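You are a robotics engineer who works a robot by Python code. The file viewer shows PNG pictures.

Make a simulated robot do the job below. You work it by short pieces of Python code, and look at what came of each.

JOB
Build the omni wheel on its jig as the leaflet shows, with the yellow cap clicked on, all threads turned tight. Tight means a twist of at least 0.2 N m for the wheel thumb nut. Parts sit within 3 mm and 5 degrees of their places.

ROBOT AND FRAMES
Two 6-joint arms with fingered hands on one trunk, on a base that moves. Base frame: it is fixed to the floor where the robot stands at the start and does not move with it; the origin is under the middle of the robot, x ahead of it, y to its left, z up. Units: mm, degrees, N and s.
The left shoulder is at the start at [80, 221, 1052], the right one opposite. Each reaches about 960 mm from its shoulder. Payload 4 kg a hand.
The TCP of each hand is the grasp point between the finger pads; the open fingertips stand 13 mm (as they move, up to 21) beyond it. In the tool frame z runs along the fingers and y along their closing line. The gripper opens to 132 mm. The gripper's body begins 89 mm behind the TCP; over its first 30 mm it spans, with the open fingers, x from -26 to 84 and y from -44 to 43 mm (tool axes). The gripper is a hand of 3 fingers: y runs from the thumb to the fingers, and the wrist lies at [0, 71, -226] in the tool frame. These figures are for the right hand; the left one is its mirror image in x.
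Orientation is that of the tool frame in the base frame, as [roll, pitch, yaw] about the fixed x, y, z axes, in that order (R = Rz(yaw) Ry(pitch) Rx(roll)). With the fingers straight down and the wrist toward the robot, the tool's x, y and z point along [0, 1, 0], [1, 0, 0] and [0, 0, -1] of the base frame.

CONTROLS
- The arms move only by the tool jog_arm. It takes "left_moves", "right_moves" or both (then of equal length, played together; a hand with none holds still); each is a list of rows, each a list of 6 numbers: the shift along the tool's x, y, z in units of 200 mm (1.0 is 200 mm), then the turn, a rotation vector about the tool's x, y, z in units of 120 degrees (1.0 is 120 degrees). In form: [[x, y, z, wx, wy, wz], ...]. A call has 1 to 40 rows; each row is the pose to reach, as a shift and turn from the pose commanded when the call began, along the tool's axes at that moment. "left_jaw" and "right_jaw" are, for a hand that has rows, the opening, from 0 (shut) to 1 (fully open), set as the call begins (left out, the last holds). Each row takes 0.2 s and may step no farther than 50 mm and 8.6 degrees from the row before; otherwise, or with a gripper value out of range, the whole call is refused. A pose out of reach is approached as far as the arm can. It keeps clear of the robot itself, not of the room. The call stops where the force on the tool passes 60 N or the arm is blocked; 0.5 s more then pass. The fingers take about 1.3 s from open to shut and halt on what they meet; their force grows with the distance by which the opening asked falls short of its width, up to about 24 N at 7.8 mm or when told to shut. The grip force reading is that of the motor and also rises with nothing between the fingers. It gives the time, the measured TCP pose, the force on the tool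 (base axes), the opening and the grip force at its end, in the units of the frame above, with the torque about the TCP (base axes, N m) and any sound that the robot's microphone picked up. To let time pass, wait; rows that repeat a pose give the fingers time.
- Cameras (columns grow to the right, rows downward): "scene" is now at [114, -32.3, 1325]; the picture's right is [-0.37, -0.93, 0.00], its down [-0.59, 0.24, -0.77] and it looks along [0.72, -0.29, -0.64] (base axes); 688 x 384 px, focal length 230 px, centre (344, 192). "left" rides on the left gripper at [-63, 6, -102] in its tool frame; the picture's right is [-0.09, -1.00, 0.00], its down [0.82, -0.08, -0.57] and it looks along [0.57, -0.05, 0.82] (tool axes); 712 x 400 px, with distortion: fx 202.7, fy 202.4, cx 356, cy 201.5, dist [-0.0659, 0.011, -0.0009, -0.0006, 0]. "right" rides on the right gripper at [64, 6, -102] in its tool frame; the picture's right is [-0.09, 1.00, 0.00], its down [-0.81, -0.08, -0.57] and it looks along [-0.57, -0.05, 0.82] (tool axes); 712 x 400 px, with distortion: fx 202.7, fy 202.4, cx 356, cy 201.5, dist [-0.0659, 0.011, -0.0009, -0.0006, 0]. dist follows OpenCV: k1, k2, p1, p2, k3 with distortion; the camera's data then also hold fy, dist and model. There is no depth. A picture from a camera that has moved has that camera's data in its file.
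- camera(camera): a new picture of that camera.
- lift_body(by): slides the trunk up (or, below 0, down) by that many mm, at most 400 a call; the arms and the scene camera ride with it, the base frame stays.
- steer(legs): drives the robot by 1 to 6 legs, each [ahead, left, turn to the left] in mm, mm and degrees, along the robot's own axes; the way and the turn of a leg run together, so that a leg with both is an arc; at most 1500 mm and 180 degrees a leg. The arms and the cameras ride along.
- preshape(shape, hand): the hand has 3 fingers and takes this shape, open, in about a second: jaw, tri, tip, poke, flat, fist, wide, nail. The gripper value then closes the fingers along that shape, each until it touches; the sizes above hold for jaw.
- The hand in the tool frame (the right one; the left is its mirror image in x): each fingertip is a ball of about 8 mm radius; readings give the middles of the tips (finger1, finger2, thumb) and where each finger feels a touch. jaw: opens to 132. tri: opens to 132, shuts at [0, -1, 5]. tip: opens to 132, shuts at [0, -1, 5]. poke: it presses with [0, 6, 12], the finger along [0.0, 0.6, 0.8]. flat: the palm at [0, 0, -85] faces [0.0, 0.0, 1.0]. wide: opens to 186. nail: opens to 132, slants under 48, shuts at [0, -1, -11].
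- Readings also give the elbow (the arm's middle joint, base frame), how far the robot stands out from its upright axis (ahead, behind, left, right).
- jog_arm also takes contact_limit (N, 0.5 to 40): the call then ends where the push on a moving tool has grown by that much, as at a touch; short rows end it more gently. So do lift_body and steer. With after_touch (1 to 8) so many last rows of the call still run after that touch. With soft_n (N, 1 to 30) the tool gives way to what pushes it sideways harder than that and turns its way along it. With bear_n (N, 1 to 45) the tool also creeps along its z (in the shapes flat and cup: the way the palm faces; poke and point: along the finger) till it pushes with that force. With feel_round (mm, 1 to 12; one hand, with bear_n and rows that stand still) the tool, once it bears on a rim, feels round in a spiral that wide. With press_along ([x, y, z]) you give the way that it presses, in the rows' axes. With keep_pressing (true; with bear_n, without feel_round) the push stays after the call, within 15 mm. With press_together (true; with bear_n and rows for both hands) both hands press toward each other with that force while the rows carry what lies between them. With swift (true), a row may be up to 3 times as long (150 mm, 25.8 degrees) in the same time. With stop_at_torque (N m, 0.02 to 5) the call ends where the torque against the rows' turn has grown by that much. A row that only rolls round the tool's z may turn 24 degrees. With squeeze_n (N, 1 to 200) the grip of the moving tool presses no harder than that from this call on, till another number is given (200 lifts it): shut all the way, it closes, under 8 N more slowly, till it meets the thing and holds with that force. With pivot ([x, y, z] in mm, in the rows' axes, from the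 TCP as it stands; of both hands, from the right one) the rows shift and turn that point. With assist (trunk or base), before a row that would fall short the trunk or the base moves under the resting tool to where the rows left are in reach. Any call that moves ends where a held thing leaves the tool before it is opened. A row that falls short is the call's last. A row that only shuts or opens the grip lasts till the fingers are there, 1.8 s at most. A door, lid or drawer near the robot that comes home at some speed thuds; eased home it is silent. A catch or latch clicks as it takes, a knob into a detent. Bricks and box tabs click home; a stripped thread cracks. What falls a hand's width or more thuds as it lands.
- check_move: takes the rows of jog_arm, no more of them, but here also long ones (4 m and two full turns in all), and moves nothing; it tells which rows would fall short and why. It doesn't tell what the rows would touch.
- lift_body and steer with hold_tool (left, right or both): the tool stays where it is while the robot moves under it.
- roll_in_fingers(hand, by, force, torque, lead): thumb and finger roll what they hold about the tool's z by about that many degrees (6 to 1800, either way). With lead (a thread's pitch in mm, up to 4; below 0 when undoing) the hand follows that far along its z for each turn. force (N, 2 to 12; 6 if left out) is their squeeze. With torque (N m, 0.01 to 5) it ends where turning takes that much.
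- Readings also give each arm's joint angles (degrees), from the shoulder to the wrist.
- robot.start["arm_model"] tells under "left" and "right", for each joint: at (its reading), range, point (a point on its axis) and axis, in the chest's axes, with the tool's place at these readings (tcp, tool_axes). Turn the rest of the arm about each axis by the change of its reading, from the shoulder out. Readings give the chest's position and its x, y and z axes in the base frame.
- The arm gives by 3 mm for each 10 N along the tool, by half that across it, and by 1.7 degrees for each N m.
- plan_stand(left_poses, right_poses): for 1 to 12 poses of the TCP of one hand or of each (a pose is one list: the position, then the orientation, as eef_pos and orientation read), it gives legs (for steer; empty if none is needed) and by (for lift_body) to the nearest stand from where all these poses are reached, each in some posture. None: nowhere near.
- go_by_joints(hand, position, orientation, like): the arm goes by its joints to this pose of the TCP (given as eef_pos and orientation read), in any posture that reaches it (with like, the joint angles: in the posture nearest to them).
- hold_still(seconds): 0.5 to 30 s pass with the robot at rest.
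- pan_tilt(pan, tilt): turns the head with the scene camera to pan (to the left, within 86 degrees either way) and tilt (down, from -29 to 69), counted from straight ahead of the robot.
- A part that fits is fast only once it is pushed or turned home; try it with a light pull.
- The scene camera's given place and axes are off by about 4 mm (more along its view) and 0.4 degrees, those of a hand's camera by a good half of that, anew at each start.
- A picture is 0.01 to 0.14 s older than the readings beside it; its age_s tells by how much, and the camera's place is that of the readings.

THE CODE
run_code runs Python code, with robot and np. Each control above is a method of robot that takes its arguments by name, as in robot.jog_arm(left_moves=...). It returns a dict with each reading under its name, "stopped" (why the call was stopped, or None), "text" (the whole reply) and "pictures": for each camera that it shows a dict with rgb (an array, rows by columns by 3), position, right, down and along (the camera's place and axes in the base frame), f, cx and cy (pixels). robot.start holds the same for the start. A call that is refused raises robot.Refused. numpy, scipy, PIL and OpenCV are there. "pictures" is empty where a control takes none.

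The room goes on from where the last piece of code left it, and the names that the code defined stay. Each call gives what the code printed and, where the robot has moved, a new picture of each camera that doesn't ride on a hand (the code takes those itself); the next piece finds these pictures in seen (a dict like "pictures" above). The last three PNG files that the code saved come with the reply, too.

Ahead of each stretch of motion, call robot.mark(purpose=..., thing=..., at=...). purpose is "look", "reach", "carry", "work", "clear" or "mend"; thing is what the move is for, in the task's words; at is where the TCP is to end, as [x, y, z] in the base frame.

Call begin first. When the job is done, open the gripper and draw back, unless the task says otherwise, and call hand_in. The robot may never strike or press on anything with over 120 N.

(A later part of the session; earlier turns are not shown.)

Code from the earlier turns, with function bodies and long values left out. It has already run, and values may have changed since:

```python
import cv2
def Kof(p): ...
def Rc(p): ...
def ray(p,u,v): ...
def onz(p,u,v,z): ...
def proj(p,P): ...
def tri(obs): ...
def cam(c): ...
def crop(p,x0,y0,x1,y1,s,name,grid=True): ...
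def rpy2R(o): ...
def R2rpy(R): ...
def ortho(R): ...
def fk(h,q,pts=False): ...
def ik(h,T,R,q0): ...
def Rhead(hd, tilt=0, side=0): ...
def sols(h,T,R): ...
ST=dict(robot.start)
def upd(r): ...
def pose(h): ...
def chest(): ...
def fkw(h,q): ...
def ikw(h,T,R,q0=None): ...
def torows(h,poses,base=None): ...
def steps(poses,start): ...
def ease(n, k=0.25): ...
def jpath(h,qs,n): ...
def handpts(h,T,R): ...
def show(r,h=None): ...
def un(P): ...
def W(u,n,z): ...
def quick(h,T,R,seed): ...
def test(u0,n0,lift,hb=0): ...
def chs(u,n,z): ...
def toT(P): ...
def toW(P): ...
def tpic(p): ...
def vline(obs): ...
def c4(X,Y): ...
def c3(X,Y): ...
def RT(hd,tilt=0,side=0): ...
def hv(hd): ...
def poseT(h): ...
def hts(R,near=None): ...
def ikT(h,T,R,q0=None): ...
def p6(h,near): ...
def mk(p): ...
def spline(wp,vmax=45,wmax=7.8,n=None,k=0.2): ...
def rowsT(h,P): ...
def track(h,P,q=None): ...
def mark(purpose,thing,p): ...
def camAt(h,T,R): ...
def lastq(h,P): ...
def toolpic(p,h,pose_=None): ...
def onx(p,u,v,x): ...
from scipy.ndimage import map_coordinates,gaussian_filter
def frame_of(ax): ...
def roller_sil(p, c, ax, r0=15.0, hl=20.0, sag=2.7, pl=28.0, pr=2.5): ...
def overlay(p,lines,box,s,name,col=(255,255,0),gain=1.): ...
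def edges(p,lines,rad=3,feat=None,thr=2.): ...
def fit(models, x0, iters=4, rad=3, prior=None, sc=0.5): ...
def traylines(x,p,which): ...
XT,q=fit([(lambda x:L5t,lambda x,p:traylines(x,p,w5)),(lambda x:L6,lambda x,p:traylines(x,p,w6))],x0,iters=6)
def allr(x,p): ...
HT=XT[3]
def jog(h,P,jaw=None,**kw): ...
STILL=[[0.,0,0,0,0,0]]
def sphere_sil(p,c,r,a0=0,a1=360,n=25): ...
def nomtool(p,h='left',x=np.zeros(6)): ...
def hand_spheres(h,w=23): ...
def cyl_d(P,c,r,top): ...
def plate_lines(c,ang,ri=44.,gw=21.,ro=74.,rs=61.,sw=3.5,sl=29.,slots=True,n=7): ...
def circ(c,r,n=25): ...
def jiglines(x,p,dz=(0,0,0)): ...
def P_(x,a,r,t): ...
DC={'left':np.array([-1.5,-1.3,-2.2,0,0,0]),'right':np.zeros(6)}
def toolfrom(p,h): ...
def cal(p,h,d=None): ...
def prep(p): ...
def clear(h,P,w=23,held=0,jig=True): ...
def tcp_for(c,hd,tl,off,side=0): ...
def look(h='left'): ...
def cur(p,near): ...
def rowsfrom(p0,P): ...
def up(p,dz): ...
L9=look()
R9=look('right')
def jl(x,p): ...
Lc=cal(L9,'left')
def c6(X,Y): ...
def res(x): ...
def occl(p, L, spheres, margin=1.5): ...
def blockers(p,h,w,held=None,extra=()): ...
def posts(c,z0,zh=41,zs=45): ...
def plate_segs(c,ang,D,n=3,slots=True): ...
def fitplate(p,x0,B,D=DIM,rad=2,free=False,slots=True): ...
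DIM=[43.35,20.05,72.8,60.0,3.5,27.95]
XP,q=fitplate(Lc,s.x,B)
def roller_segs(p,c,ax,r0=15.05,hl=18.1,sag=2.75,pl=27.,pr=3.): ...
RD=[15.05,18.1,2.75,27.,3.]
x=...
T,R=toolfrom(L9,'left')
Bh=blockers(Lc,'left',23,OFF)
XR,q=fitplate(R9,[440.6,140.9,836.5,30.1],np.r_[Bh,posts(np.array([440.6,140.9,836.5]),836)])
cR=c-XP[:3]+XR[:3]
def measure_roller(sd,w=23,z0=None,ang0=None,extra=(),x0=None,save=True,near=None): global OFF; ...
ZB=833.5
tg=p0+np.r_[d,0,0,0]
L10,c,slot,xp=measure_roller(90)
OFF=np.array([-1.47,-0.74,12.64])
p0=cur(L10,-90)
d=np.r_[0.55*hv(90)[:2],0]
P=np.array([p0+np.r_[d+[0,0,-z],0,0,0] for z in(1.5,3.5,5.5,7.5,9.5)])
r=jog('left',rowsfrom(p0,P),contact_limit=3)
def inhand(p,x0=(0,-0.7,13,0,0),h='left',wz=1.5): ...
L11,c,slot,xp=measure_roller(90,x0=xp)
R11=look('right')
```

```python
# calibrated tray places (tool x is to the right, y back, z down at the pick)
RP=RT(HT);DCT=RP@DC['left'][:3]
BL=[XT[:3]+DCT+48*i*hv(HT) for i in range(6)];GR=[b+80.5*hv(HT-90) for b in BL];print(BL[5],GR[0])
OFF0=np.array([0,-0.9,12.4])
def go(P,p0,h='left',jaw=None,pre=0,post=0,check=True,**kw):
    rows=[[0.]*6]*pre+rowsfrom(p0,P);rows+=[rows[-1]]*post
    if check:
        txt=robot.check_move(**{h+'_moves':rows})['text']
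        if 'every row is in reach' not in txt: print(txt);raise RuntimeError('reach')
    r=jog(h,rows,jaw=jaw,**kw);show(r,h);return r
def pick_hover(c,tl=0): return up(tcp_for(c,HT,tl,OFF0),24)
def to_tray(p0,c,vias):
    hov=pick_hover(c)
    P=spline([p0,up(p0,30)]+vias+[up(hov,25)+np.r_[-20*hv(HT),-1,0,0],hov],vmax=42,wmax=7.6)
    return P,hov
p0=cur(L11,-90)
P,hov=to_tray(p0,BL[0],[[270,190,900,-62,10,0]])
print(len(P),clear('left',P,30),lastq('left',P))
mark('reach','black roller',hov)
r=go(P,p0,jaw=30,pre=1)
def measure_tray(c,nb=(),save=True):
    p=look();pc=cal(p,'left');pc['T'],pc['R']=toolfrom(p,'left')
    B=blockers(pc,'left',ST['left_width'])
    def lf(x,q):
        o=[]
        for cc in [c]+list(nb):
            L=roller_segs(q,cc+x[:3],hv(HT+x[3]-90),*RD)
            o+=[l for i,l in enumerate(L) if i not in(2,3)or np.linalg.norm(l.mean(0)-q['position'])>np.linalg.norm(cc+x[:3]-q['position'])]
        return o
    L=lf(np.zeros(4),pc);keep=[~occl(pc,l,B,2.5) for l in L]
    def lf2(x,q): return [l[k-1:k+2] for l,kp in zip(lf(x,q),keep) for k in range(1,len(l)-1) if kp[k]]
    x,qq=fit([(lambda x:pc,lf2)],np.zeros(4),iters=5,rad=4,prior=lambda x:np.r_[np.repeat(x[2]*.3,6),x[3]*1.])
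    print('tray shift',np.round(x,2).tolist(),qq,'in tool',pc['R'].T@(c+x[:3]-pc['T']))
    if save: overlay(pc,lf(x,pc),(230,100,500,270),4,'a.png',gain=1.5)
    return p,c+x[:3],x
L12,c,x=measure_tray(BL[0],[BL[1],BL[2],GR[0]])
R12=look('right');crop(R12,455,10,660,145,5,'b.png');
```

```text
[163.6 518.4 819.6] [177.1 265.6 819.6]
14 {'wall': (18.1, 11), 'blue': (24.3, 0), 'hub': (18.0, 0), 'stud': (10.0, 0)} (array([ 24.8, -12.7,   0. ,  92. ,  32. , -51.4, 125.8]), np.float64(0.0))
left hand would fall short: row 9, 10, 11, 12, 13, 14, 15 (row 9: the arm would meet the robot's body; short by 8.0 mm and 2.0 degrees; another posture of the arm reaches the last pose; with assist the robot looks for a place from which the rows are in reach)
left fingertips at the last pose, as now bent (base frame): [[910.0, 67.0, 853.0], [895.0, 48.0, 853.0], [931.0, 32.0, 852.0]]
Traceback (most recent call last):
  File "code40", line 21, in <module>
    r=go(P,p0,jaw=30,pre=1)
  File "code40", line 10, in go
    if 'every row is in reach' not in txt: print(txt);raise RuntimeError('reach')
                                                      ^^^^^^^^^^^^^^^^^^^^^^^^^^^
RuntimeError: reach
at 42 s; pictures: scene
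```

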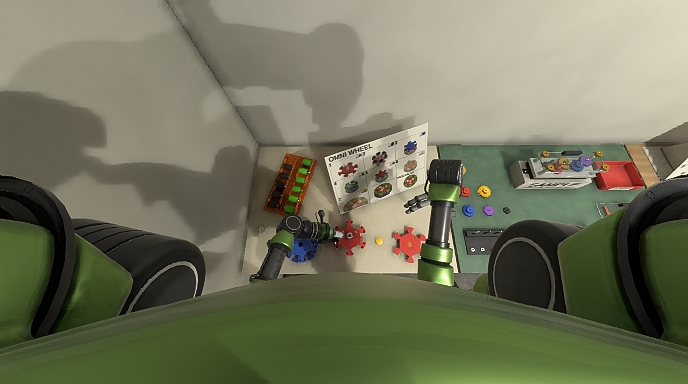

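```python
print(np.c_[P,track('left',P)[0]])
for via in([[300,215,900,-55,6,0]],[[300,230,900,-50,4,0],[190,285,895,-26,0,0]]):
    P,hov=to_tray(p0,BL[0],via);print(np.c_[P,track('left',P)[0]][4:],clear('left',P,30))
    print(robot.check_move(left_moves=rowsfrom(p0,P))['text'])
```

```text
[[373.5 136.5 856.3 -90.1  18.4   0.2 -11.7 -25.7   0.   95.5  62.6 -69.9  78. ]
 [368.7 139.2 881.  -88.7  17.9   0.2 -10.6 -27.5   0.  101.2  61.  -71.4  82. ]
 [343.  152.7 891.5 -81.7  15.7   0.1  -5.3 -28.9   0.  104.8  58.2 -70.9  85.6]
 [317.2 166.2 896.5 -74.7  13.6   0.1  -0.2 -29.5   0.  106.8  55.6 -70.   88.7]
 [291.2 179.6 899.2 -67.7  11.5   0.    4.5 -29.5   0.  108.   52.9 -69.   92.1]
 [264.6 192.5 900.  -60.6   9.6   0.    8.9 -28.9   0.  108.5  50.4 -67.7  95.4]
 [236.4 202.8 899.6 -53.5   7.9   0.   13.5 -28.1   0.  108.5  48.  -66.5  98.6]
 [207.2 211.4 898.7 -46.3   6.2   0.   18.  -27.1   0.  108.3  45.5 -65.5 102. ]
 [177.7 219.6 897.2 -39.2   4.5   0.   22.  -25.6   0.  107.6  42.9 -64.3 105.8]
 [148.4 228.4 895.  -32.    2.9   0.   25.4 -23.5   0.  106.3  40.  -62.9 110.3]
 [120.  239.5 891.4 -24.8   1.4   0.   27.9 -20.8   0.  104.2  36.8 -61.  115.6]
 [ 95.6 259.4 884.  -17.6   0.1   0.   28.4 -16.9   0.  100.2  33.1 -57.8 122.6]
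 [ 96.5 278.7 866.9 -15.7   0.    0.   26.  -14.    0.   95.   32.  -53.6 125.4]
 [ 99.3 286.2 856.  -15.5   0.    0.   24.8 -12.7   0.   92.   32.  -51.4 125.8]]
[[330.6 190.1 898.  -67.4   9.7   0.   -9.7 -27.4   0.  107.3  48.7 -59.  104.1]
 [314.  205.3 899.6 -60.2   7.4   0.   -8.4 -26.6   0.  107.8  43.9 -56.4 111.4]
 [292.9 218.3 900.  -52.9   5.6   0.   -5.7 -26.    0.  108.   39.8 -54.7 117.3]
 [259.2 226.9 899.2 -45.5   4.1   0.    0.5 -25.7   0.  108.1  37.7 -55.  119.6]
 [218.6 233.4 897.7 -38.2   2.9   0.    8.5 -24.9   0.  107.6  36.5 -56.3 119.9]
 [177.5 239.4 895.5 -31.4   1.8   0.   16.3 -23.3   0.  106.5  35.6 -57.7 119.9]
 [136.6 246.4 892.  -24.7   0.9   0.   23.2 -20.8   0.  104.4  34.6 -58.6 120.4]
 [ 98.2 259.7 884.8 -17.9   0.1   0.   27.9 -17.    0.  100.5  32.9 -57.8 122.8]
 [ 96.2 278.4 867.1 -15.7   0.    0.   26.1 -14.    0.   95.   32.  -53.7 125.4]
 [ 99.3 286.2 856.  -15.5   0.    0.   24.8 -12.7   0.   92.   32.  -51.4 125.8]] {'wall': (19.1, 12), 'blue': (24.6, 0), 'hub': (18.1, 0), 'stud': (10.0, 0)}
every row is in reach
left fingertips at the last pose, as now bent (base frame): [[910.0, 67.0, 853.0], [895.0, 48.0, 853.0], [931.0, 32.0, 852.0]]
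[[337.4 189.2 897.2 -67.5   9.5   0.1 -11.9 -27.2   0.  107.1  47.9 -57.5 105.8]
 [323.9 205.8 898.9 -60.4   7.    0.  -11.4 -26.1   0.  107.5  42.4 -54.8 114.2]
 [308.2 222.5 899.9 -53.3   4.8   0.  -10.2 -24.7   0.  107.4  36.9 -53.1 122.2]
 [287.5 240.2 899.8 -45.9   3.1   0.   -7.4 -23.    0.  106.7  32.5 -52.4 128.6]
 [258.6 260.4 898.8 -38.6   1.6   0.   -2.7 -20.7   0.  105.3  29.2 -52.8 133. ]
 [222.5 278.4 897.  -31.2   0.4   0.    3.2 -18.2   0.  103.4  27.1 -53.4 135.6]
 [181.9 284.6 894.5 -25.    0.    0.   10.3 -17.    0.  102.1  27.2 -54.1 134.9]
 [141.1 278.1 891.6 -21.1   0.    0.   18.4 -16.8   0.  101.5  29.6 -55.7 130.1]
 [101.1 268.8 885.7 -17.6   0.    0.   26.4 -16.    0.   99.9  32.  -57.2 124.9]
 [ 95.8 277.5 866.2 -15.7   0.    0.   26.2 -14.    0.   94.9  32.1 -53.6 125.1]
 [ 99.3 286.2 856.  -15.5   0.    0.   24.8 -12.7   0.   92.   32.  -51.4 125.8]] {'wall': (18.6, 13), 'blue': (24.5, 0), 'hub': (18.1, 0), 'stud': (10.0, 0)}
every row is in reach
left fingertips at the last pose, as now bent (base frame): [[910.0, 67.0, 853.0], [895.0, 48.0, 853.0], [931.0, 32.0, 852.0]]
at 42 s; pictures: scene
```

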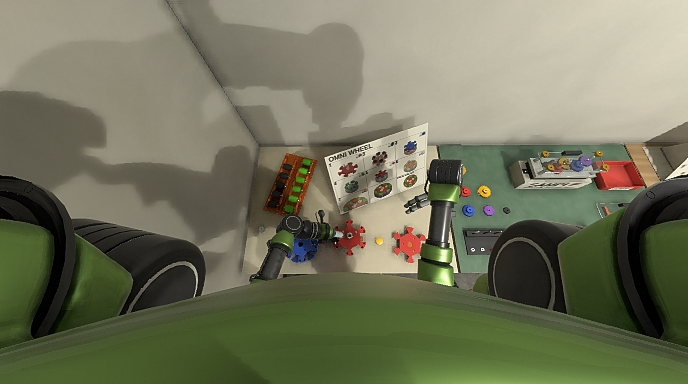

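```python
def to_tray(p0,c,vias,off=(14,-4)):
    hov=pick_hover(c)
    P=spline([p0,up(p0,30)]+vias+[up(hov,22)+np.r_[off[0],off[1],0,-1,0,0],hov],vmax=42,wmax=7.6)
    return P,hov
P,hov=to_tray(p0,BL[0],[[290,225,898,-50,5,0]])
print(len(P),clear('left',P,30),lastq('left',P))
mark('reach','black roller',hov)
r=go(P,p0,jaw=30,pre=1)
def measure_tray(c,nb=(),save=True):
    p=look();pc=cal(p,'left');pc['T'],pc['R']=toolfrom(p,'left')
    B=blockers(pc,'left',ST['left_width'])
    def lf(x,q):
        o=[]
        for cc in [c]+list(nb):
            L=roller_segs(q,cc+x[:3],hv(HT+x[3]-90),*RD)
            o+=[l for i,l in enumerate(L) if i!=(2 if (q['position']-cc)@hv(HT-90)<0 else 3)]
        return o
    L=lf(np.zeros(4),pc);keep=[~occl(pc,l,B,2.5) for l in L]
    def lf2(x,q): return [l[k-1:k+2] for l,kp in zip(lf(x,q),keep) for k in range(1,len(l)-1) if kp[k]]
    x,qq=fit([(lambda x:pc,lf2)],np.zeros(4),iters=5,rad=4,prior=lambda x:np.r_[np.repeat(x[2]*.3,6),x[3]*1.])
    print('tray shift',np.round(x,2).tolist(),qq,'in tool',pc['R'].T@(c+x[:3]-pc['T']))
    if save: overlay(pc,lf(x,pc),(230,100,500,270),4,'a.png',gain=1.5)
    return p,c+x[:3],x
L12,c,x=measure_tray(BL[0],[BL[1],BL[2],GR[0]])
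R12=look('right');crop(R12,455,10,660,145,5,'b.png');
```

```text
14 {'wall': (22.1, 13), 'blue': (24.5, 0), 'hub': (18.1, 0), 'stud': (10.0, 0)} (array([ 24.8, -12.7,   0. ,  92. ,  32. , -51.4, 125.8]), np.float64(0.0))
t 45.7 stopped None
left [916.4, 43.7, 858.3] [180.0, -0.1, -131.7] F [-0.2, 0.5, -0.2] M [0.03, 0.01, 0.0] w 27.3 g 0.1 q [24.4, -12.9, 0.0, 92.7, 31.9, -51.7, 125.9]
   >> ["left joints allow a turn about the tool's z of: [110.0, -20.0]"]
tray shift [1.07, 0.91, -1.12, 0.02] (202, 0.34) in tool [-0.1  1.2 38.7]
at 46 s; pictures: scene, a.png, b.png
```

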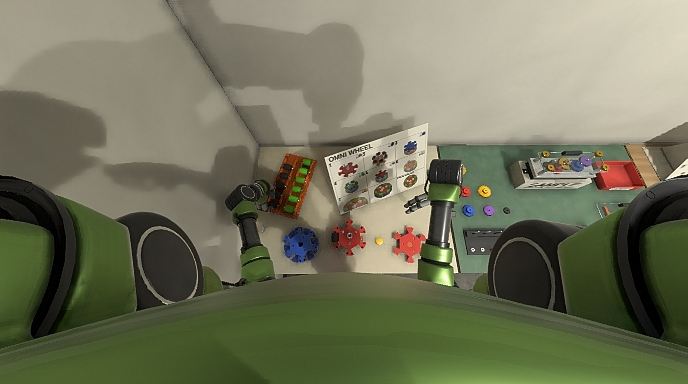

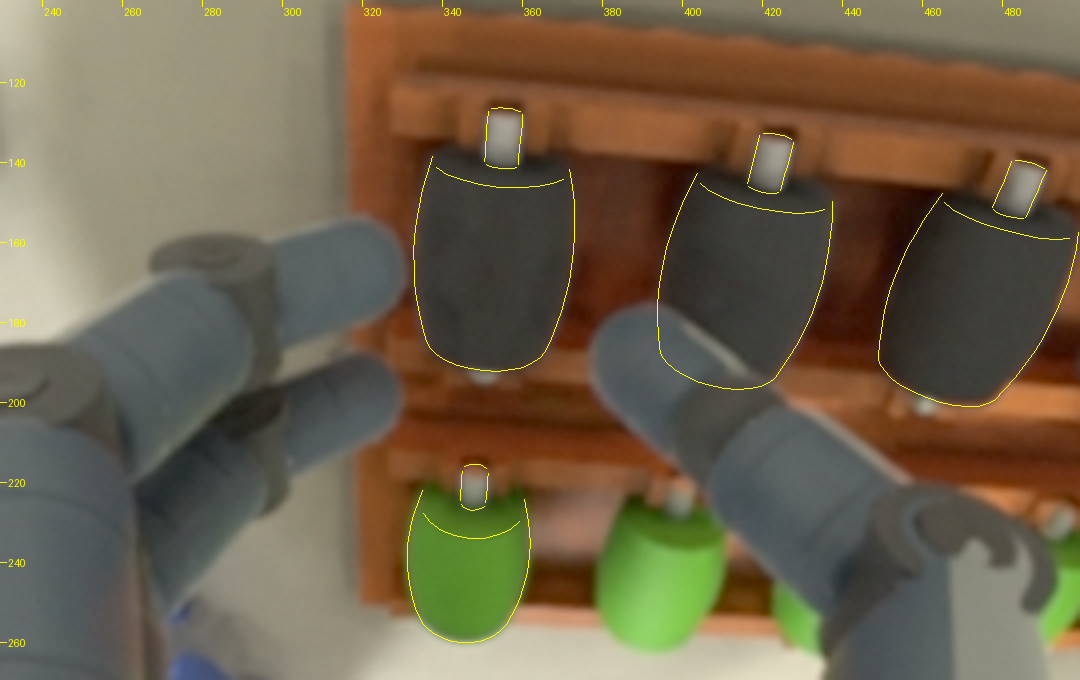

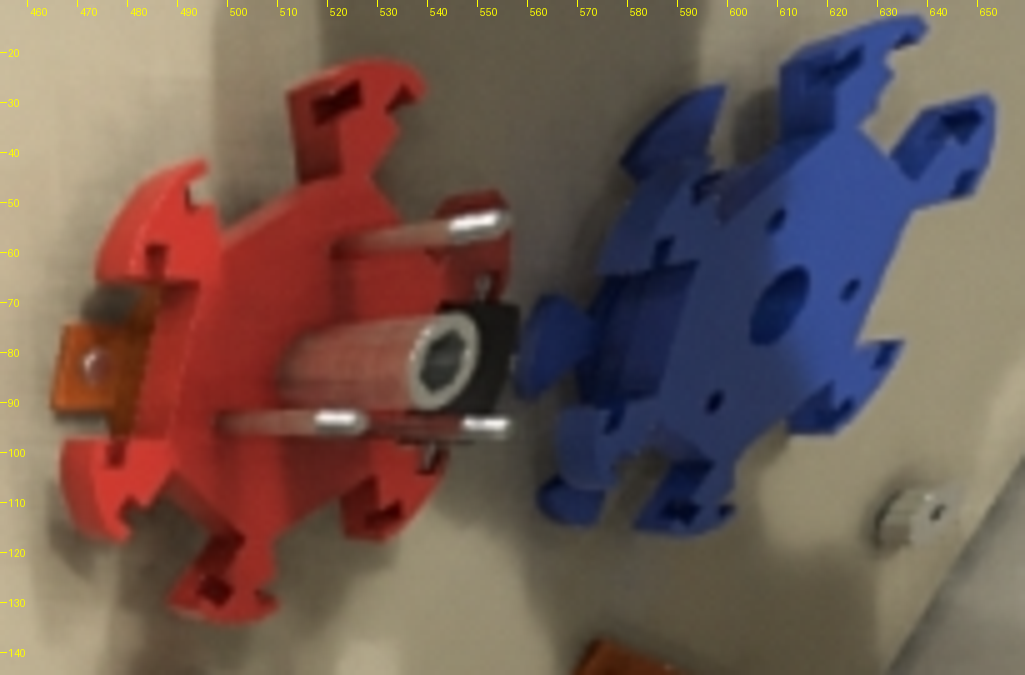

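```python
def grasp_roller(p,c,name):
    p0=cur(p,HT);g=tcp_for(c,HT,0,OFF0)
    d=g-p0;P=np.array([p0+d*np.r_[a,a,b,a,a,a] for a,b in((.6,.15),(1,.4),(1,.65),(1,.85),(1,1))])
    mark('reach',name,g)
    r=go(P,p0,check=False,contact_limit=4)
    if r['stopped']: print('TOUCH')
    r=jog('left',STILL,jaw=0,squeeze_n=10);show(r,'left')
    q=look();x,qq,qn,L=inhand(q,np.r_[OFF0,0,0],wz=0.3);print('inhand',np.round(x,2).tolist(),qq)
    overlay(qn,L,(300,115,420,225),6,'a.png',gain=1.6)
    return q,x
L13,x=grasp_roller(L12,c,'black roller')
J=np.array([438.7,137.5,834.]);ZS=831.2
for sd,hd,tls in((30,-150,(14,18)),(-30,-210,(6,10,14)),(-90,-90,(-33,)),(-150,-150,(-33,)),(150,-210,(-33,))):
  for tl in tls:
    c=J+60*hv(sd);c[2]=ZS;pp=tcp_for(c,hd,tl,OFF0);print(sd,tl,clear('left',pp,30))
    for dz in(0,20,50):print('    ',dz,*ikT('left',*mk(up(pp,dz)),[-45,0,0,80,25,-80,140+(hd+60)*.8]))
```

```text
t 47.5 stopped None
left [913.8, 46.5, 831.5] [179.8, 0.0, -131.1] F [0.2, -0.4, 0.4] M [-0.04, 0.0, 0.02] w 29.3 g 0.1 q [24.8, -11.9, 0.0, 87.0, 33.8, -47.9, 122.8]
   >> ["left joints allow a turn about the tool's z of: [320.0, -20.0]"]
t 48.6 stopped None
left [913.8, 46.4, 831.5] [179.8, 0.0, -131.1] F [0.0, -0.1, -0.1] M [0.0, -0.03, 0.0] w 23.9 g 9.7 q [24.8, -11.9, 0.0, 87.1, 33.8, -47.9, 122.8]
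   >> ['left_mean force: [0.28, -0.29, 0.8]', 'left_touch: [[-9.3, 11.3, 7.4], [10.2, 11.5, 6.8], [-0.3, -15.2, 5.2]]', 'right_mean force: [0.31, 0.17, -0.02]', "left joints allow a turn about the tool's z of: [320.0, -20.0]"]
inhand [3.08, -1.68, 13.89, -0.46, -0.29] (68, 0.39)
30 14 {'leaf': (2.2, 0), 'hub': (10.5, 0), 'stud': (2.2, 0)}
     0 [ -23.4    2.7    0.    69.6   42.7 -106.3   53. ] 3.457247821575634e-11
     20 [ -23.4    1.4    0.    74.8   43.5 -109.1   55.7] 5.456750596087307e-13
     50 [ -23.4   -0.1    0.    81.7   45.  -113.    59.8] 6.108588108807576e-10
30 18 {'leaf': (-10.5, 0), 'hub': (14.4, 0), 'stud': (4.2, 0)}
     0 [ -21.6    4.9    0.    65.2   44.6 -108.4   51.2] 2.1188052545818998e-13
     20 [ -21.6    3.4    0.    70.7   45.6 -111.2   54.1] 1.8615819599035635e-09
     50 [ -21.6    1.7    0.    78.    47.3 -115.    58.5] 0.14231467176633067
-30 6 {'leaf': (54.3, 0), 'hub': (2.8, 0), 'stud': (0.9, 0)}
     0 [ -45.6   15.3    0.    55.5   12.5 -115.    16.5] 3.3976851924035723
     20 [ -45.9   13.6    0.    59.9   13.  -115.    17.8] 20.164549814973213
     50 [ -46.4    8.5    0.    70.8   13.8 -115.    20.1] 42.87896032337734
-30 10 {'leaf': (52.1, 0), 'hub': (6.7, 0), 'stud': (1.1, 0)}
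     0 [ -45.    20.3    0.    46.3   12.9 -115.    15.5] 5.900009544622883
     20 [ -45.2   21.8    0.    44.6   13.2 -115.    16.3] 23.586420078583483
     50 [ -45.    34.9    0.    23.    12.6 -115.    14.5] 46.601211385656875
-30 14 {'leaf': (50.0, 0), 'hub': (10.5, 0), 'stud': (2.2, 0)}
     0 [ -44.5   25.4    0.    36.7   13.1 -115.    14.3] 3.486861131276576
     20 [ -44.6   29.8    0.    29.9   13.1 -115.    14.2] 18.813161119725585
     50 [ -44.4   38.5    0.    16.1   12.8 -115.    13.2] 36.677938582535404
-90 -33 {'red': (46.1, 0), 'cap': (17.2, 0), 'hub': (22.3, 0), 'stud': (3.3, 0)}
     0 [-64.3   7.9   0.   67.8   3.3 -69.5 153.5] 3.1597438608846503e-11
     20 [-64.3   6.7   0.   72.8   3.2 -73.3 153.7] 1.0379636797516541e-11
     50 [-64.3   5.5   0.   79.4   3.2 -78.7 154. ] 1.4446521677164158e-12
-150 -33 {'hub': (22.3, 0), 'stud': (3.3, 0)}
     0 [-77.9  -7.8   0.   85.3   7.  -75.6 106.4] 2.1090016627411395e-10
     20 [-77.9  -8.7   0.   89.7   6.9 -79.  106.8] 1.291900369712467e-10
     50 [-77.9  -9.7   0.   95.8   6.8 -84.  107.4] 3.0421141128304815e-11
150 -33 {'hub': (22.3, 0), 'stud': (3.3, 0)}
     0 [-69.6 -25.8   0.   99.4   4.6 -79.   38.6] 4.937570076553539e-13
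     20 [-69.6 -26.9   0.  103.6   4.6 -82.2  38.9] 5.976826640572492e-14
     50 [-69.6 -28.3   0.  109.6   4.6 -86.8  39.2] 3.678689542768757e-13
at 49 s; pictures: scene, a.png
```

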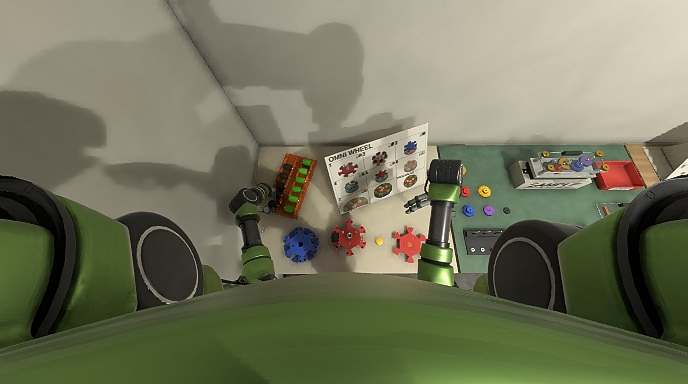

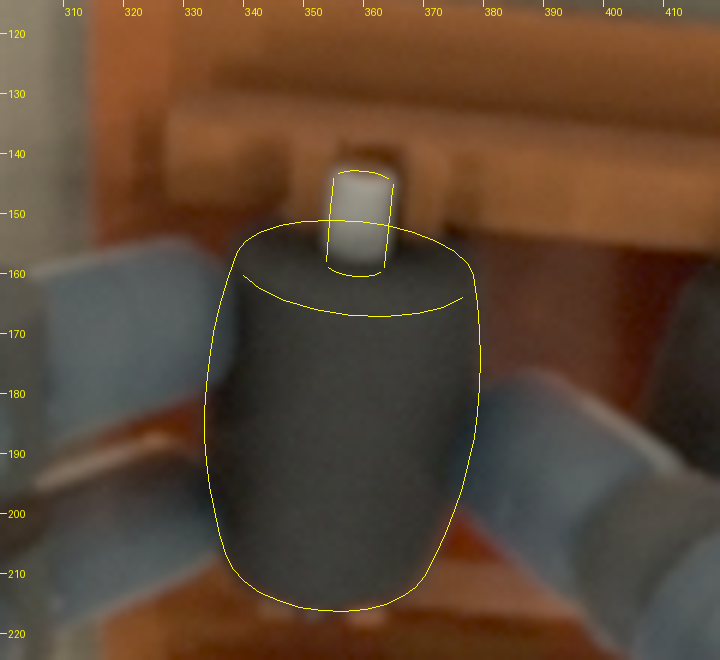

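```python
import time
for sd,hd,tl in((30,-330,-33),(-30,-390,-33)):
    c=J+60*hv(sd);c[2]=ZS;pp=tcp_for(c,hd,tl,OFF0);print(sd,tl,clear('left',pp,30))
    for dz in(0,50):print('    ',dz,*ikT('left',*mk(up(pp,dz)),[-45,0,0,80,0,-80,40+(hd+210)]))
for nm,c in [('b%d'%(i+1),BL[i]) for i in(1,2,3,4)]+[('g%d'%(i+1),GR[i]) for i in(0,2,3,4,5)]:
    pp=tcp_for(c,HT-180,-15,OFF0);print(nm,clear('left',pp,30),*ikT('left',*mk(pp),[10,10,0,70,0,-90,-20]),*ikT('left',*mk(up(pp,60)),[10,10,0,70,0,-90,-20]))
OFF=np.array([2.3,-1.4,13.])
def slot_hover(sd,hd,tl,z,dz=16):
    c=J+60*hv(sd);c[2]=z+dz;return tcp_for(c,hd,tl,OFF)
p0=cur(L13,HT);hov=slot_hover(-90,-90,-33,834)
P=spline([p0,up(p0,36),[215,270,900,-42,-3,0],[370,210,925,-75,-15,0],up(hov,55)+[-10,10,0,1,4,0],hov],vmax=42,wmax=7.6)
print(len(P),clear('left',P,held=1));print(np.c_[P,track('left',P)[0]]);print(robot.check_move(left_moves=rowsfrom(p0,P))['text'])
```

```text
30 -33 {'leaf': (17.1, 0), 'hub': (22.3, 0), 'stud': (3.3, 0)}
     0 [ -31.2   -3.7    0.    81.3   -6.3  -74.3 -117.1] 7.289028722629875e-14
     50 [ -31.2   -5.7    0.    91.9   -6.1  -82.9 -118.1] 4.578250668489189e-13
-30 -33 {'leaf': (35.0, 0), 'hub': (22.3, 0), 'stud': (3.3, 0)}
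     0 [ -46.5    9.7    0.    65.4   -2.1  -68.5 -162.8] 2.1273982894678875e-12
     50 [ -46.5    7.2    0.    77.3   -2.   -77.9 -163.1] 1.2983483728374238e-12
b2 {'wall': (58.4, 0)} [ 12.4   4.4   0.   71.8 -11.5 -98.5 -27.3] 1.2955183922799796e-13 [  12.4    1.8    0.    85.1  -12.1 -109.1  -29.5] 3.8708398459726653e-10
b3 {} [  9.5  11.8   0.   62.3 -10.3 -97.  -24. ] 3.46821691204683e-13 [   9.5    8.8    0.    76.7  -10.8 -108.2  -26.2] 3.4430735858900774e-13
b4 {} [  7.   20.7   0.   49.4  -9.3 -93.5 -21.1] 1.499735197901616e-12 [   7.    16.4    0.    66.4   -9.7 -106.   -23.2] 1.5177511397733452e-11
b5 {'wall': (58.4, 0)} [  5.   34.    0.   26.7  -8.5 -84.5 -17.8] 4.905481984513589e-13 [   5.    25.2    0.    53.1   -8.7 -101.9  -20.4] 3.6923713743535815e-13
g1 {'blue': (41.5, 0)} [   3.5   -7.6    0.    84.8   -8.  -101.   -18.7] 6.695269853943405e-13 [   3.5   -9.8    0.    97.2   -8.4 -111.1  -20.2] 5.540312753122576e-10
g3 {} [ -0.9   7.    0.   68.5  -6.2 -99.9 -14.2] 2.5617817594898415e-13 [  -0.9    4.4    0.    82.2   -6.5 -110.8  -15.5] 5.808540631405485e-13
g4 {} [ -2.4  15.5   0.   57.1  -5.5 -97.1 -12.4] 2.608852890964563e-13 [  -2.4   12.     0.    72.4   -5.7 -108.9  -13.6] 1.2451168618544373e-12
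g5 {} [ -3.7  26.2   0.   40.5  -4.9 -91.4 -10.7] 1.2813548416516395e-13 [  -3.7   20.6    0.    60.2   -5.1 -105.4  -12. ] 1.8483813606980554e-13
g6 {'wall': (33.7, 0)} [ -4.7  42.    0.   12.1  -4.6 -77.1  -8.7] 9.23665778615218 [ -4.7  31.2   0.   43.1  -4.5 -99.  -10.4] 9.47791741726423e-12
16 {'leaf': (51.7, 9), 'wall': (22.4, 0), 'red': (59.7, 15), 'cap': (37.8, 15), 'hub': (26.6, 15), 'stud': (7.7, 15)}
[[ 99.3 285.7 843.9 -15.4  -0.1   0.2  24.4 -12.2   0.   89.4  32.6 -49.3 124.8]
 [101.  285.5 871.2 -15.8  -0.1   0.2  24.2 -13.5   0.   95.2  30.7 -53.3 127.7]
 [132.8 281.9 885.7 -23.2  -0.8   0.1  19.4 -15.1   0.   99.2  30.5 -57.1 126.8]
 [165.1 277.8 891.8 -30.7  -1.5   0.   14.  -16.1   0.  101.2  30.4 -59.5 125.7]
 [197.8 273.  896.9 -38.2  -2.4   0.    8.1 -16.6   0.  102.6  30.  -61.6 125.1]
 [230.7 266.4 903.4 -45.6  -3.7   0.    1.5 -16.9   0.  104.1  28.8 -63.9 125.5]
 [261.7 256.7 910.4 -52.8  -5.6   0.   -5.4 -16.9   0.  105.6  27.  -66.4 126.6]
 [292.2 244.6 916.8 -60.   -7.9   0.  -12.9 -16.5   0.  106.6  24.6 -69.  128.4]
 [324.4 230.4 922.  -66.9 -10.8   0.  -21.3 -15.5   0.  107.   21.6 -71.5 131.2]
 [360.7 214.  924.9 -73.6 -14.1   0.  -30.9 -13.6   0.  106.1  17.9 -73.7 135.3]
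 [398.8 197.5 924.7 -78.8 -17.7   0.  -40.3 -10.5   0.  103.4  14.1 -75.6 140.2]
 [436.6 180.3 923.4 -83.1 -21.4   0.  -48.9  -6.5   0.   99.3  10.6 -77.5 145. ]
 [473.9 162.2 920.7 -86.9 -25.5   0.  -56.5  -1.5   0.   93.4   7.4 -79.5 149.2]
 [500.4 144.8 902.6 -89.6 -30.8   0.  -62.5   3.8   0.   83.7   4.3 -79.3 152.5]
 [504.1 141.1 875.4 -90.  -32.3   0.  -63.7   5.9   0.   76.3   3.6 -75.3 153.1]
 [504.6 139.8 861.7 -90.  -33.    0.  -64.    6.9   0.   72.5   3.3 -73.2 153.4]]
every row is in reach
left fingertips at the last pose, as now bent (base frame): [[626.0, -244.0, 869.0], [604.0, -233.0, 869.0], [600.0, -269.0, 849.0]]
at 49 s; pictures: scene
```

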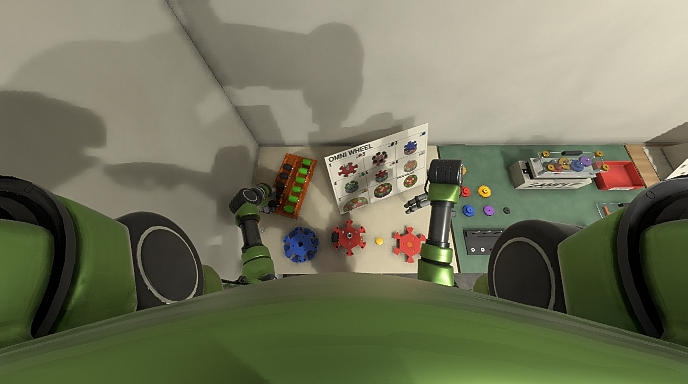

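```python
mark('carry','black roller',hov)
r=go(P,p0,check=False)
pa=look();time.sleep(0.6)
XP=np.r_[J,30.05]
L14,c,slot,xp=measure_roller(-90);print(cur(pa,-90),cur(L14,-90),hov)
a=pa['_g'][60:200,200:330,0].astype(np.float32);b=L14['_g'][60:200,200:330,0].astype(np.float32);print(cv2.phaseCorrelate(a,b))
R14=look('right');crop(R14,440,10,600,145,6,'b.png');
```

```text
t 52.4 stopped None
left [607.4, -254.4, 862.7] [146.9, -0.2, 154.3] F [0.3, 0.5, 0.5] M [0.02, 0.02, -0.01] w 24.0 g 9.9 q [-64.2, 6.4, 0.0, 73.5, 3.2, -73.7, 153.5]
   >> ['left_touch: [[-9.8, 12.1, 7.4], [10.1, 12.3, 6.7], [0.6, -14.6, 5.8]]', "left joints allow a turn about the tool's z of: [60.0, -10.0]"]
inhand [ 1.7 -1.3 12.9 -0.2 -0.3] (86, 0.17) plate [437.88, 138.23, 835.61, 30.15] (100, 0.19) | off radial 0.54 tang -0.23 dz 15.40 yaw 0.14 pitch 0.29
[504.4 140.3 862.6 -90.1 -33.1  -0.1] [504.4 140.3 862.6 -90.1 -33.1  -0.1] [504.6 139.8 861.7 -90.  -33.    0. ]
((0.4714149337911522, 0.03310734955240946), 0.993979461938756)
at 52 s; pictures: scene, a.png, b.png
```

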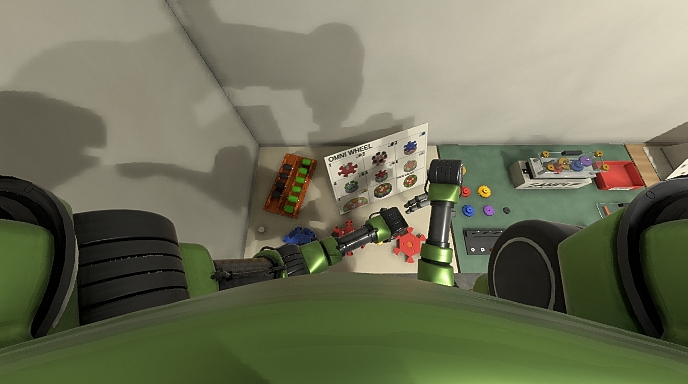

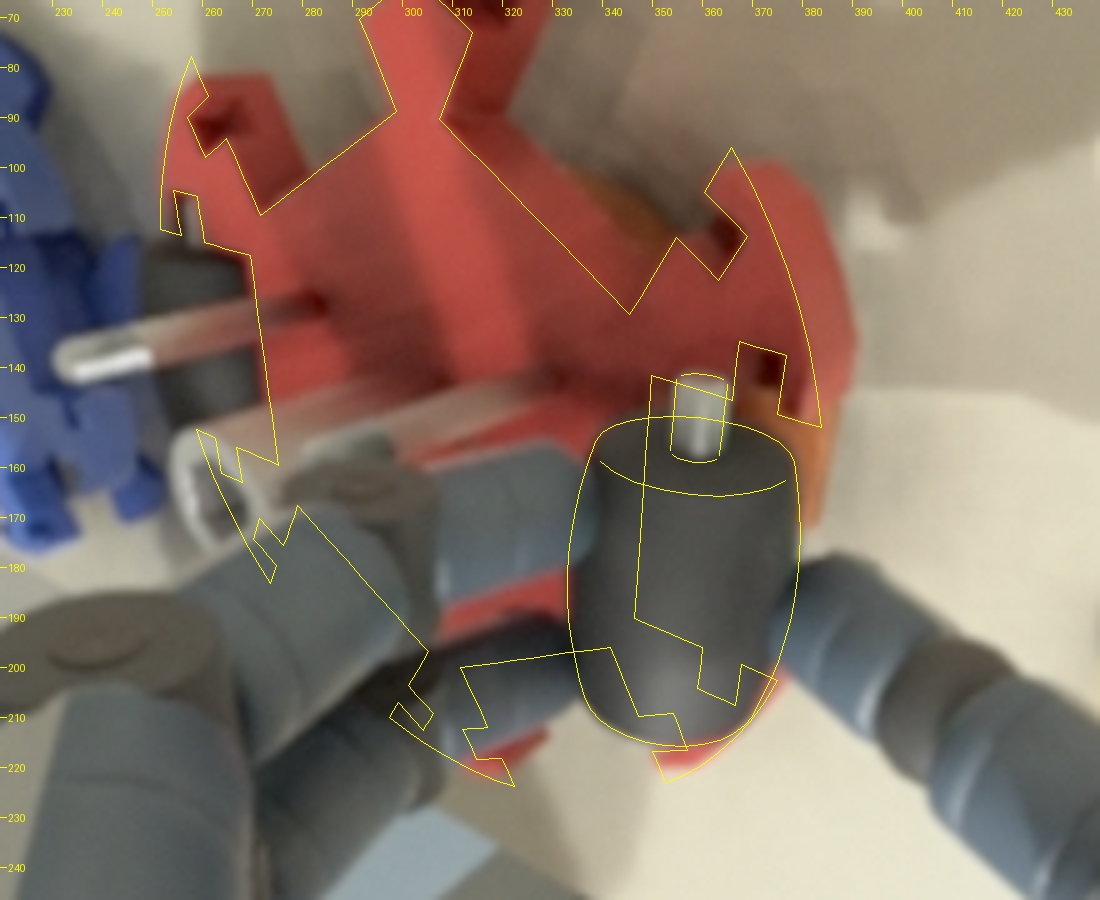

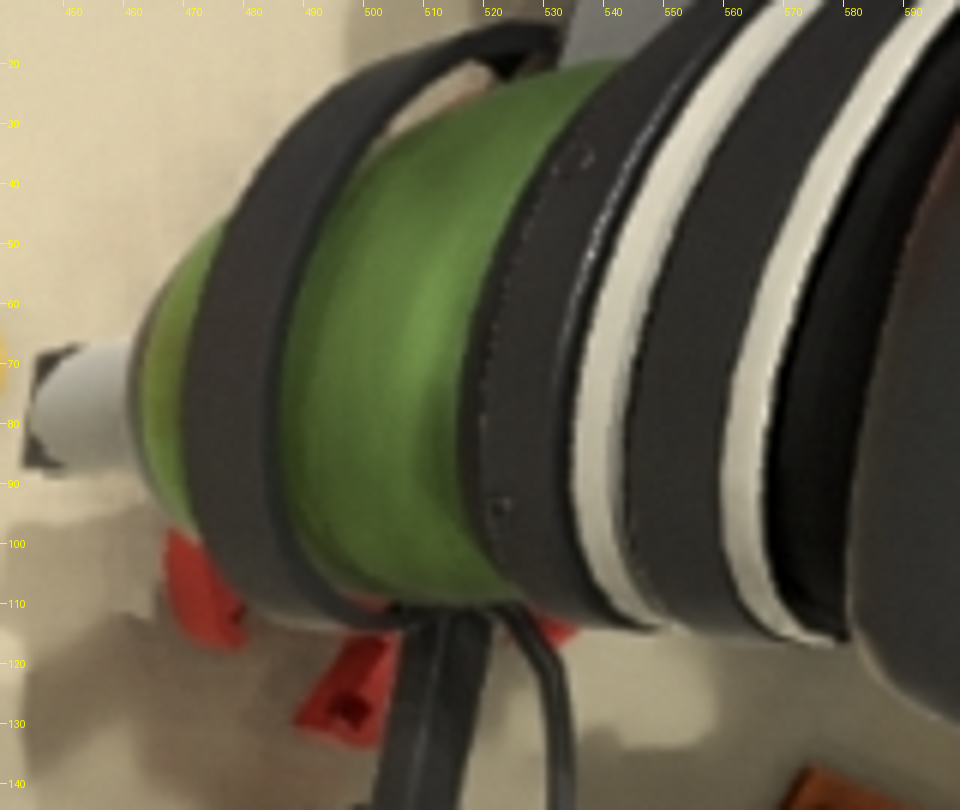

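```python
def lower_roller(p,c,slot,xp,sd,hd,name,depth=4.3):
    p0=cur(p,hd);d=slot-c;H=-d[2]+depth
    zs=[2,5,8.5]+list(np.linspace(8.5,H,max(2,int(np.ceil((H-8.5)/2.5))+1))[1:])
    P=np.array([p0+np.r_[d[:2]*min(1,(i+1)/2),-z,0,0,0] for i,z in enumerate(zs)])
    mark('carry',name,P[-1])
    r=go(P,p0,check=False,contact_limit=3)
    time.sleep(.3)
    return measure_roller(sd,x0=xp)
L15,c,slot,xp=lower_roller(L14,c,slot,xp,-90,-90,'black roller')
```

```text
t 54.7 stopped stopped in row 8 (left hand): the force on the tool changed by as much as was asked; the commanded pose now lies on the row's line, as far along as the tool got
left [606.3, -255.7, 847.8] [146.9, -0.2, 154.3] F [-1.4, -0.3, -0.3] M [0.05, 0.03, 0.06] w 24.3 g 9.9 q [-64.3, 7.3, 0.0, 69.9, 3.3, -71.1, 153.5]
   >> ['left_touch: [[-10.6, 12.0, 6.8], [10.0, 12.0, 6.0], [0.2, -15.2, 5.9]]', "left joints allow a turn about the tool's z of: [60.0, -10.0]", "stopped in row 8 (left hand): the force on the tool changed by as much as was asked; the commanded pose now lies on the row's line, as far along as the tool got"]
inhand [ 1.8 -1.  13.   0.2 -0.9] (89, 0.26) plate [436.82, 137.09, 836.4, 29.84] (93, 0.15) | off radial 1.22 tang -0.17 dz 1.17 yaw 0.51 pitch 0.99
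at 55 s; pictures: scene, a.png
```

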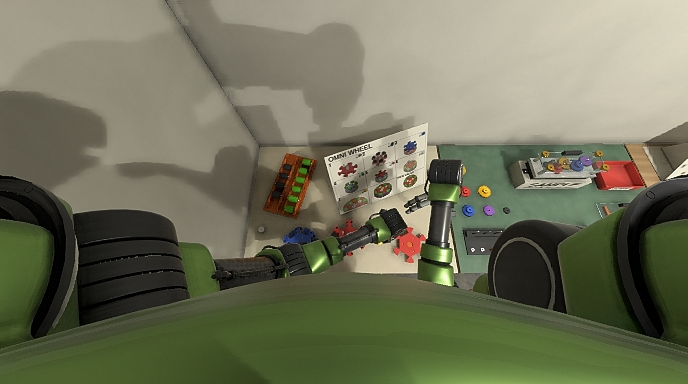

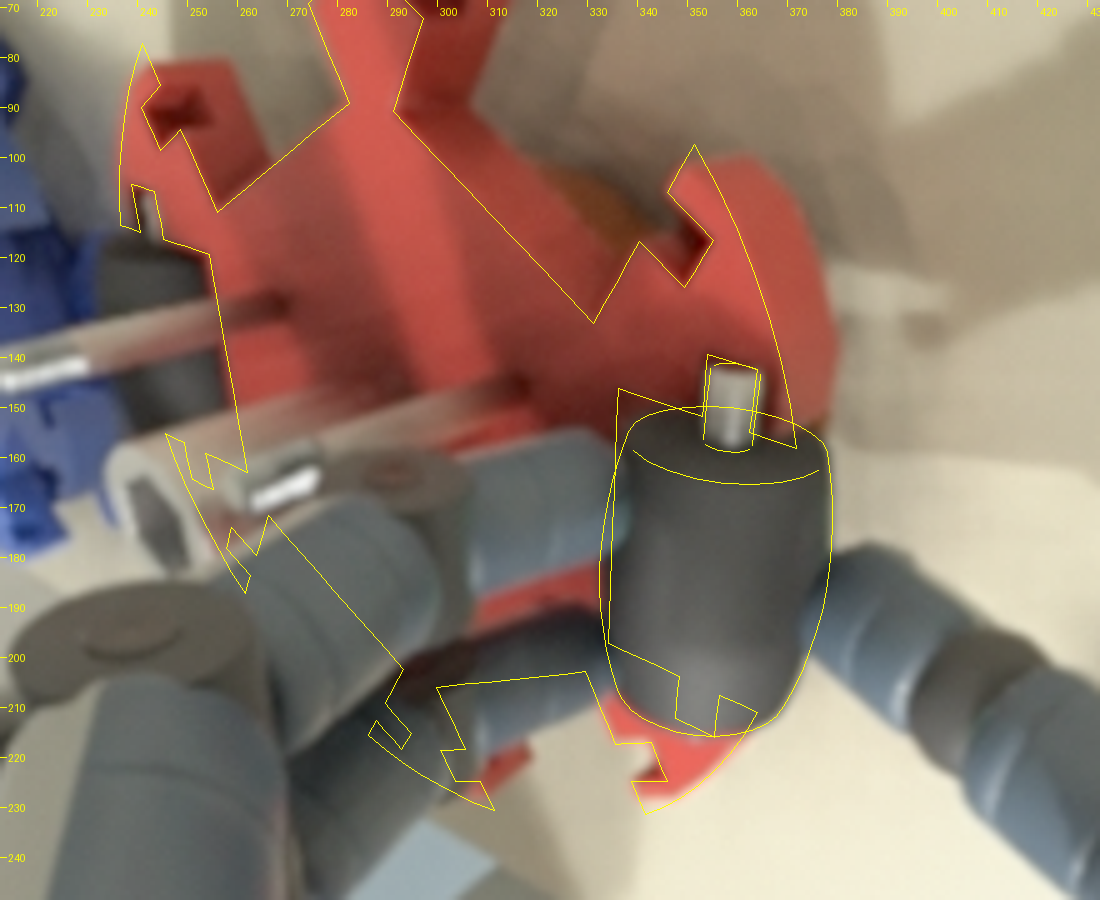

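```python
def nudge(p,c,slot,xp,sd,hd,k=0.85,depth=4.3,lim=4):
    p0=cur(p,hd);d=slot-c;H=-d[2]+depth
    zs=np.linspace(0.3,H,4)
    P=np.array([p0+np.r_[d[:2]*k,-z,0,0,0] for z in zs])
    r=go(P,p0,check=False,contact_limit=lim)
    time.sleep(.3)
    return measure_roller(sd,x0=xp)
L16,c,slot,xp=nudge(L15,c,slot,xp,-90,-90)
```

```text
t 56.5 stopped None
left [607.6, -254.1, 842.3] [146.9, -0.2, 154.3] F [-0.3, 0.1, 0.3] M [0.0, 0.0, 0.0] w 24.3 g 10.5 q [-64.2, 7.4, 0.0, 68.8, 3.3, -70.0, 153.3]
   >> ['left_touch: [[-9.7, 12.5, 7.4], [10.4, 12.4, 6.3], [-0.2, -15.1, 6.0]]', "left joints allow a turn about the tool's z of: [60.0, -10.0]"]
inhand [ 1.7 -1.  13.  -0.1 -0.8] (76, 0.25) plate [436.3, 137.02, 833.85, 29.88] (115, 0.13) | off radial -0.14 tang 0.20 dz -4.30 yaw 0.69 pitch 0.78
at 57 s; pictures: scene, a.png
```

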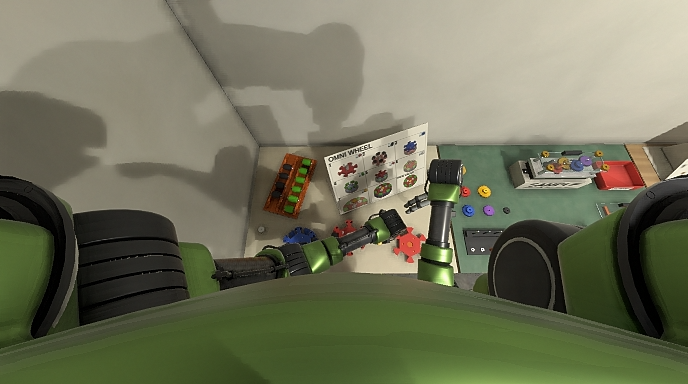

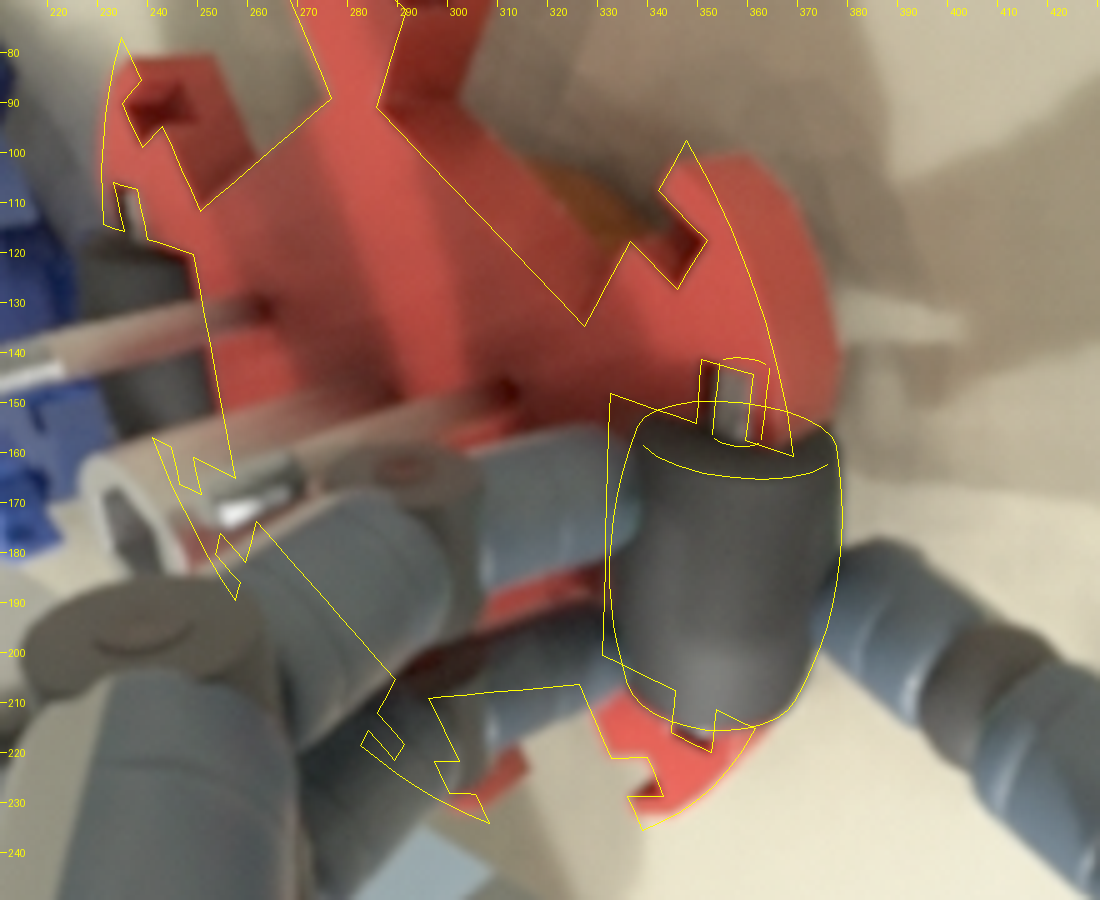

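```python
def nb_clear(pp,cs,w):
    S=hand_spheres('left',w);T,R=mk(pp);X=T+S[:,:3]@R.T;o=[]
    for c in cs:
        d=X-c;a=d@hv(HT-90);rr=np.linalg.norm(d-a[:,None]*hv(HT-90),axis=1);o.append(round((rr-15+2.75*(np.clip(a,-18,18)/18)**2-S[:,3]).min(),1))
    return o
PH,PT=HT-180,-15
for tl in(-10,-15,-20):
    pp=tcp_for(BL[1],PH,tl,OFF0);print(tl,[nb_clear(up(pp,dz),[BL[1],BL[2]],30) for dz in(0,3,6,10,24)])
print('ref',nb_clear(tcp_for(BL[5],HT,0,OFF0),[BL[5],BL[4]],30))
def to_tray(p0,c,vias,hd,tl,lift=45,off=(14,-14),dh=2):
    hov=up(tcp_for(c,hd,tl,OFF0),26)
    P=spline([p0,up(p0,lift)]+vias+[up(hov,24)+np.r_[off[0],off[1],0,dh,0,0],hov],vmax=42,wmax=7.6)
    return P,hov
p0=cur(L16,-90)
P,hov=to_tray(p0,BL[1],[[440,150,925,-112,-28,0],[270,215,915,-160,-19,0]],PH,PT)
print(len(P),clear('left',P,30));print(np.c_[P,track('left',P)[0]]);print(robot.check_move(left_moves=rowsfrom(p0,P))['text'])
```

```text
-10 [[np.float64(0.1), np.float64(5.8)], [np.float64(0.8), np.float64(7.6)], [np.float64(1.9), np.float64(9.1)], [np.float64(3.7), np.float64(11.5)], [np.float64(13.0), np.float64(21.8)]]
-15 [[np.float64(0.1), np.float64(8.0)], [np.float64(0.6), np.float64(9.4)], [np.float64(1.4), np.float64(11.1)], [np.float64(3.0), np.float64(13.5)], [np.float64(11.6), np.float64(23.9)]]
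-20 [[np.float64(0.1), np.float64(9.9)], [np.float64(0.3), np.float64(11.4)], [np.float64(0.9), np.float64(13.1)], [np.float64(2.2), np.float64(15.6)], [np.float64(10.1), np.float64(26.1)]]
ref [np.float64(0.1), np.float64(0.6)]
19 {'wall': (58.4, 18), 'red': (54.8, 0), 'cap': (29.0, 0), 'hub': (21.3, 0), 'stud': (2.0, 0)}
[[ 502.4  138.4  854.1  -90.1  -33.1   -0.2  -64.1    6.6    0.    71.6    3.4  -72.   153.3]
 [ 502.4  138.4  880.5  -90.1  -33.1   -0.2  -64.1    5.3    0.    77.7    3.3  -76.9  153.6]
 [ 488.2  140.8  908.1  -95.3  -31.8   -0.1  -63.2    1.5    0.    87.1    4.5  -81.8  147.8]
 [ 468.7  144.2  918.8 -102.2  -30.2   -0.   -61.7   -2.6    0.    93.7    6.5  -83.7  139.3]
 [ 448.5  148.1  924.3 -109.2  -28.6   -0.   -59.5   -6.4    0.    98.7    8.8  -85.   130.2]
 [ 426.7  153.3  924.9 -116.2  -27.1    0.   -56.4  -10.     0.   102.4   11.2  -86.   120.1]
 [ 403.9  159.9  924.3 -123.2  -25.7    0.   -52.2  -13.2    0.   105.4   13.6  -87.5  109.1]
 [ 380.   167.8  923.3 -130.2  -24.2    0.   -46.9  -16.     0.   107.6   15.7  -89.8   97. ]
 [ 355.3  177.   921.9 -137.2  -22.9    0.   -40.6  -18.     0.   109.1   17.1  -93.    84. ]
 [ 329.8  187.5  920.1 -144.3  -21.6    0.   -33.4  -19.3    0.   109.8   17.4  -97.    70.3]
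 [ 303.4  199.2  917.9 -151.3  -20.3    0.   -25.7  -19.6    0.   109.7   16.3 -101.5   56.1]
 [ 276.2  212.   915.6 -158.4  -19.2    0.   -18.   -18.9    0.   108.8   13.7 -105.8   41.6]
 [ 248.5  226.7  912.8 -165.5  -18.2    0.   -10.7  -17.3    0.   107.1    9.7 -109.6   27. ]
 [ 220.2  244.6  909.2 -172.6  -17.2    0.    -4.1  -14.5    0.   104.3    4.9 -112.2   12.5]
 [ 190.9  265.   904.2 -179.7  -16.3    0.     1.7  -10.8    0.   100.2   -0.5 -113.2   -1.4]
 [ 160.4  288.1  896.7 -186.7  -15.5    0.     6.6   -6.4    0.    94.7   -5.8 -112.3  -14.2]
 [ 131.3  312.1  885.1 -192.5  -15.     0.    10.5   -1.6    0.    87.8  -10.  -109.3  -24.3]
 [ 116.7  325.8  868.8 -194.8  -15.     0.    12.2    1.5    0.    81.6  -11.4 -105.5  -27.8]
 [ 111.7  331.1  857.8 -195.5  -15.     0.    12.7    2.9    0.    78.1  -11.8 -103.2  -28.6]]
every row is in reach
left fingertips at the last pose, as now bent (base frame): [[957.0, -6.0, 859.0], [972.0, 12.0, 859.0], [937.0, 28.0, 851.0]]
at 57 s; pictures: scene
```

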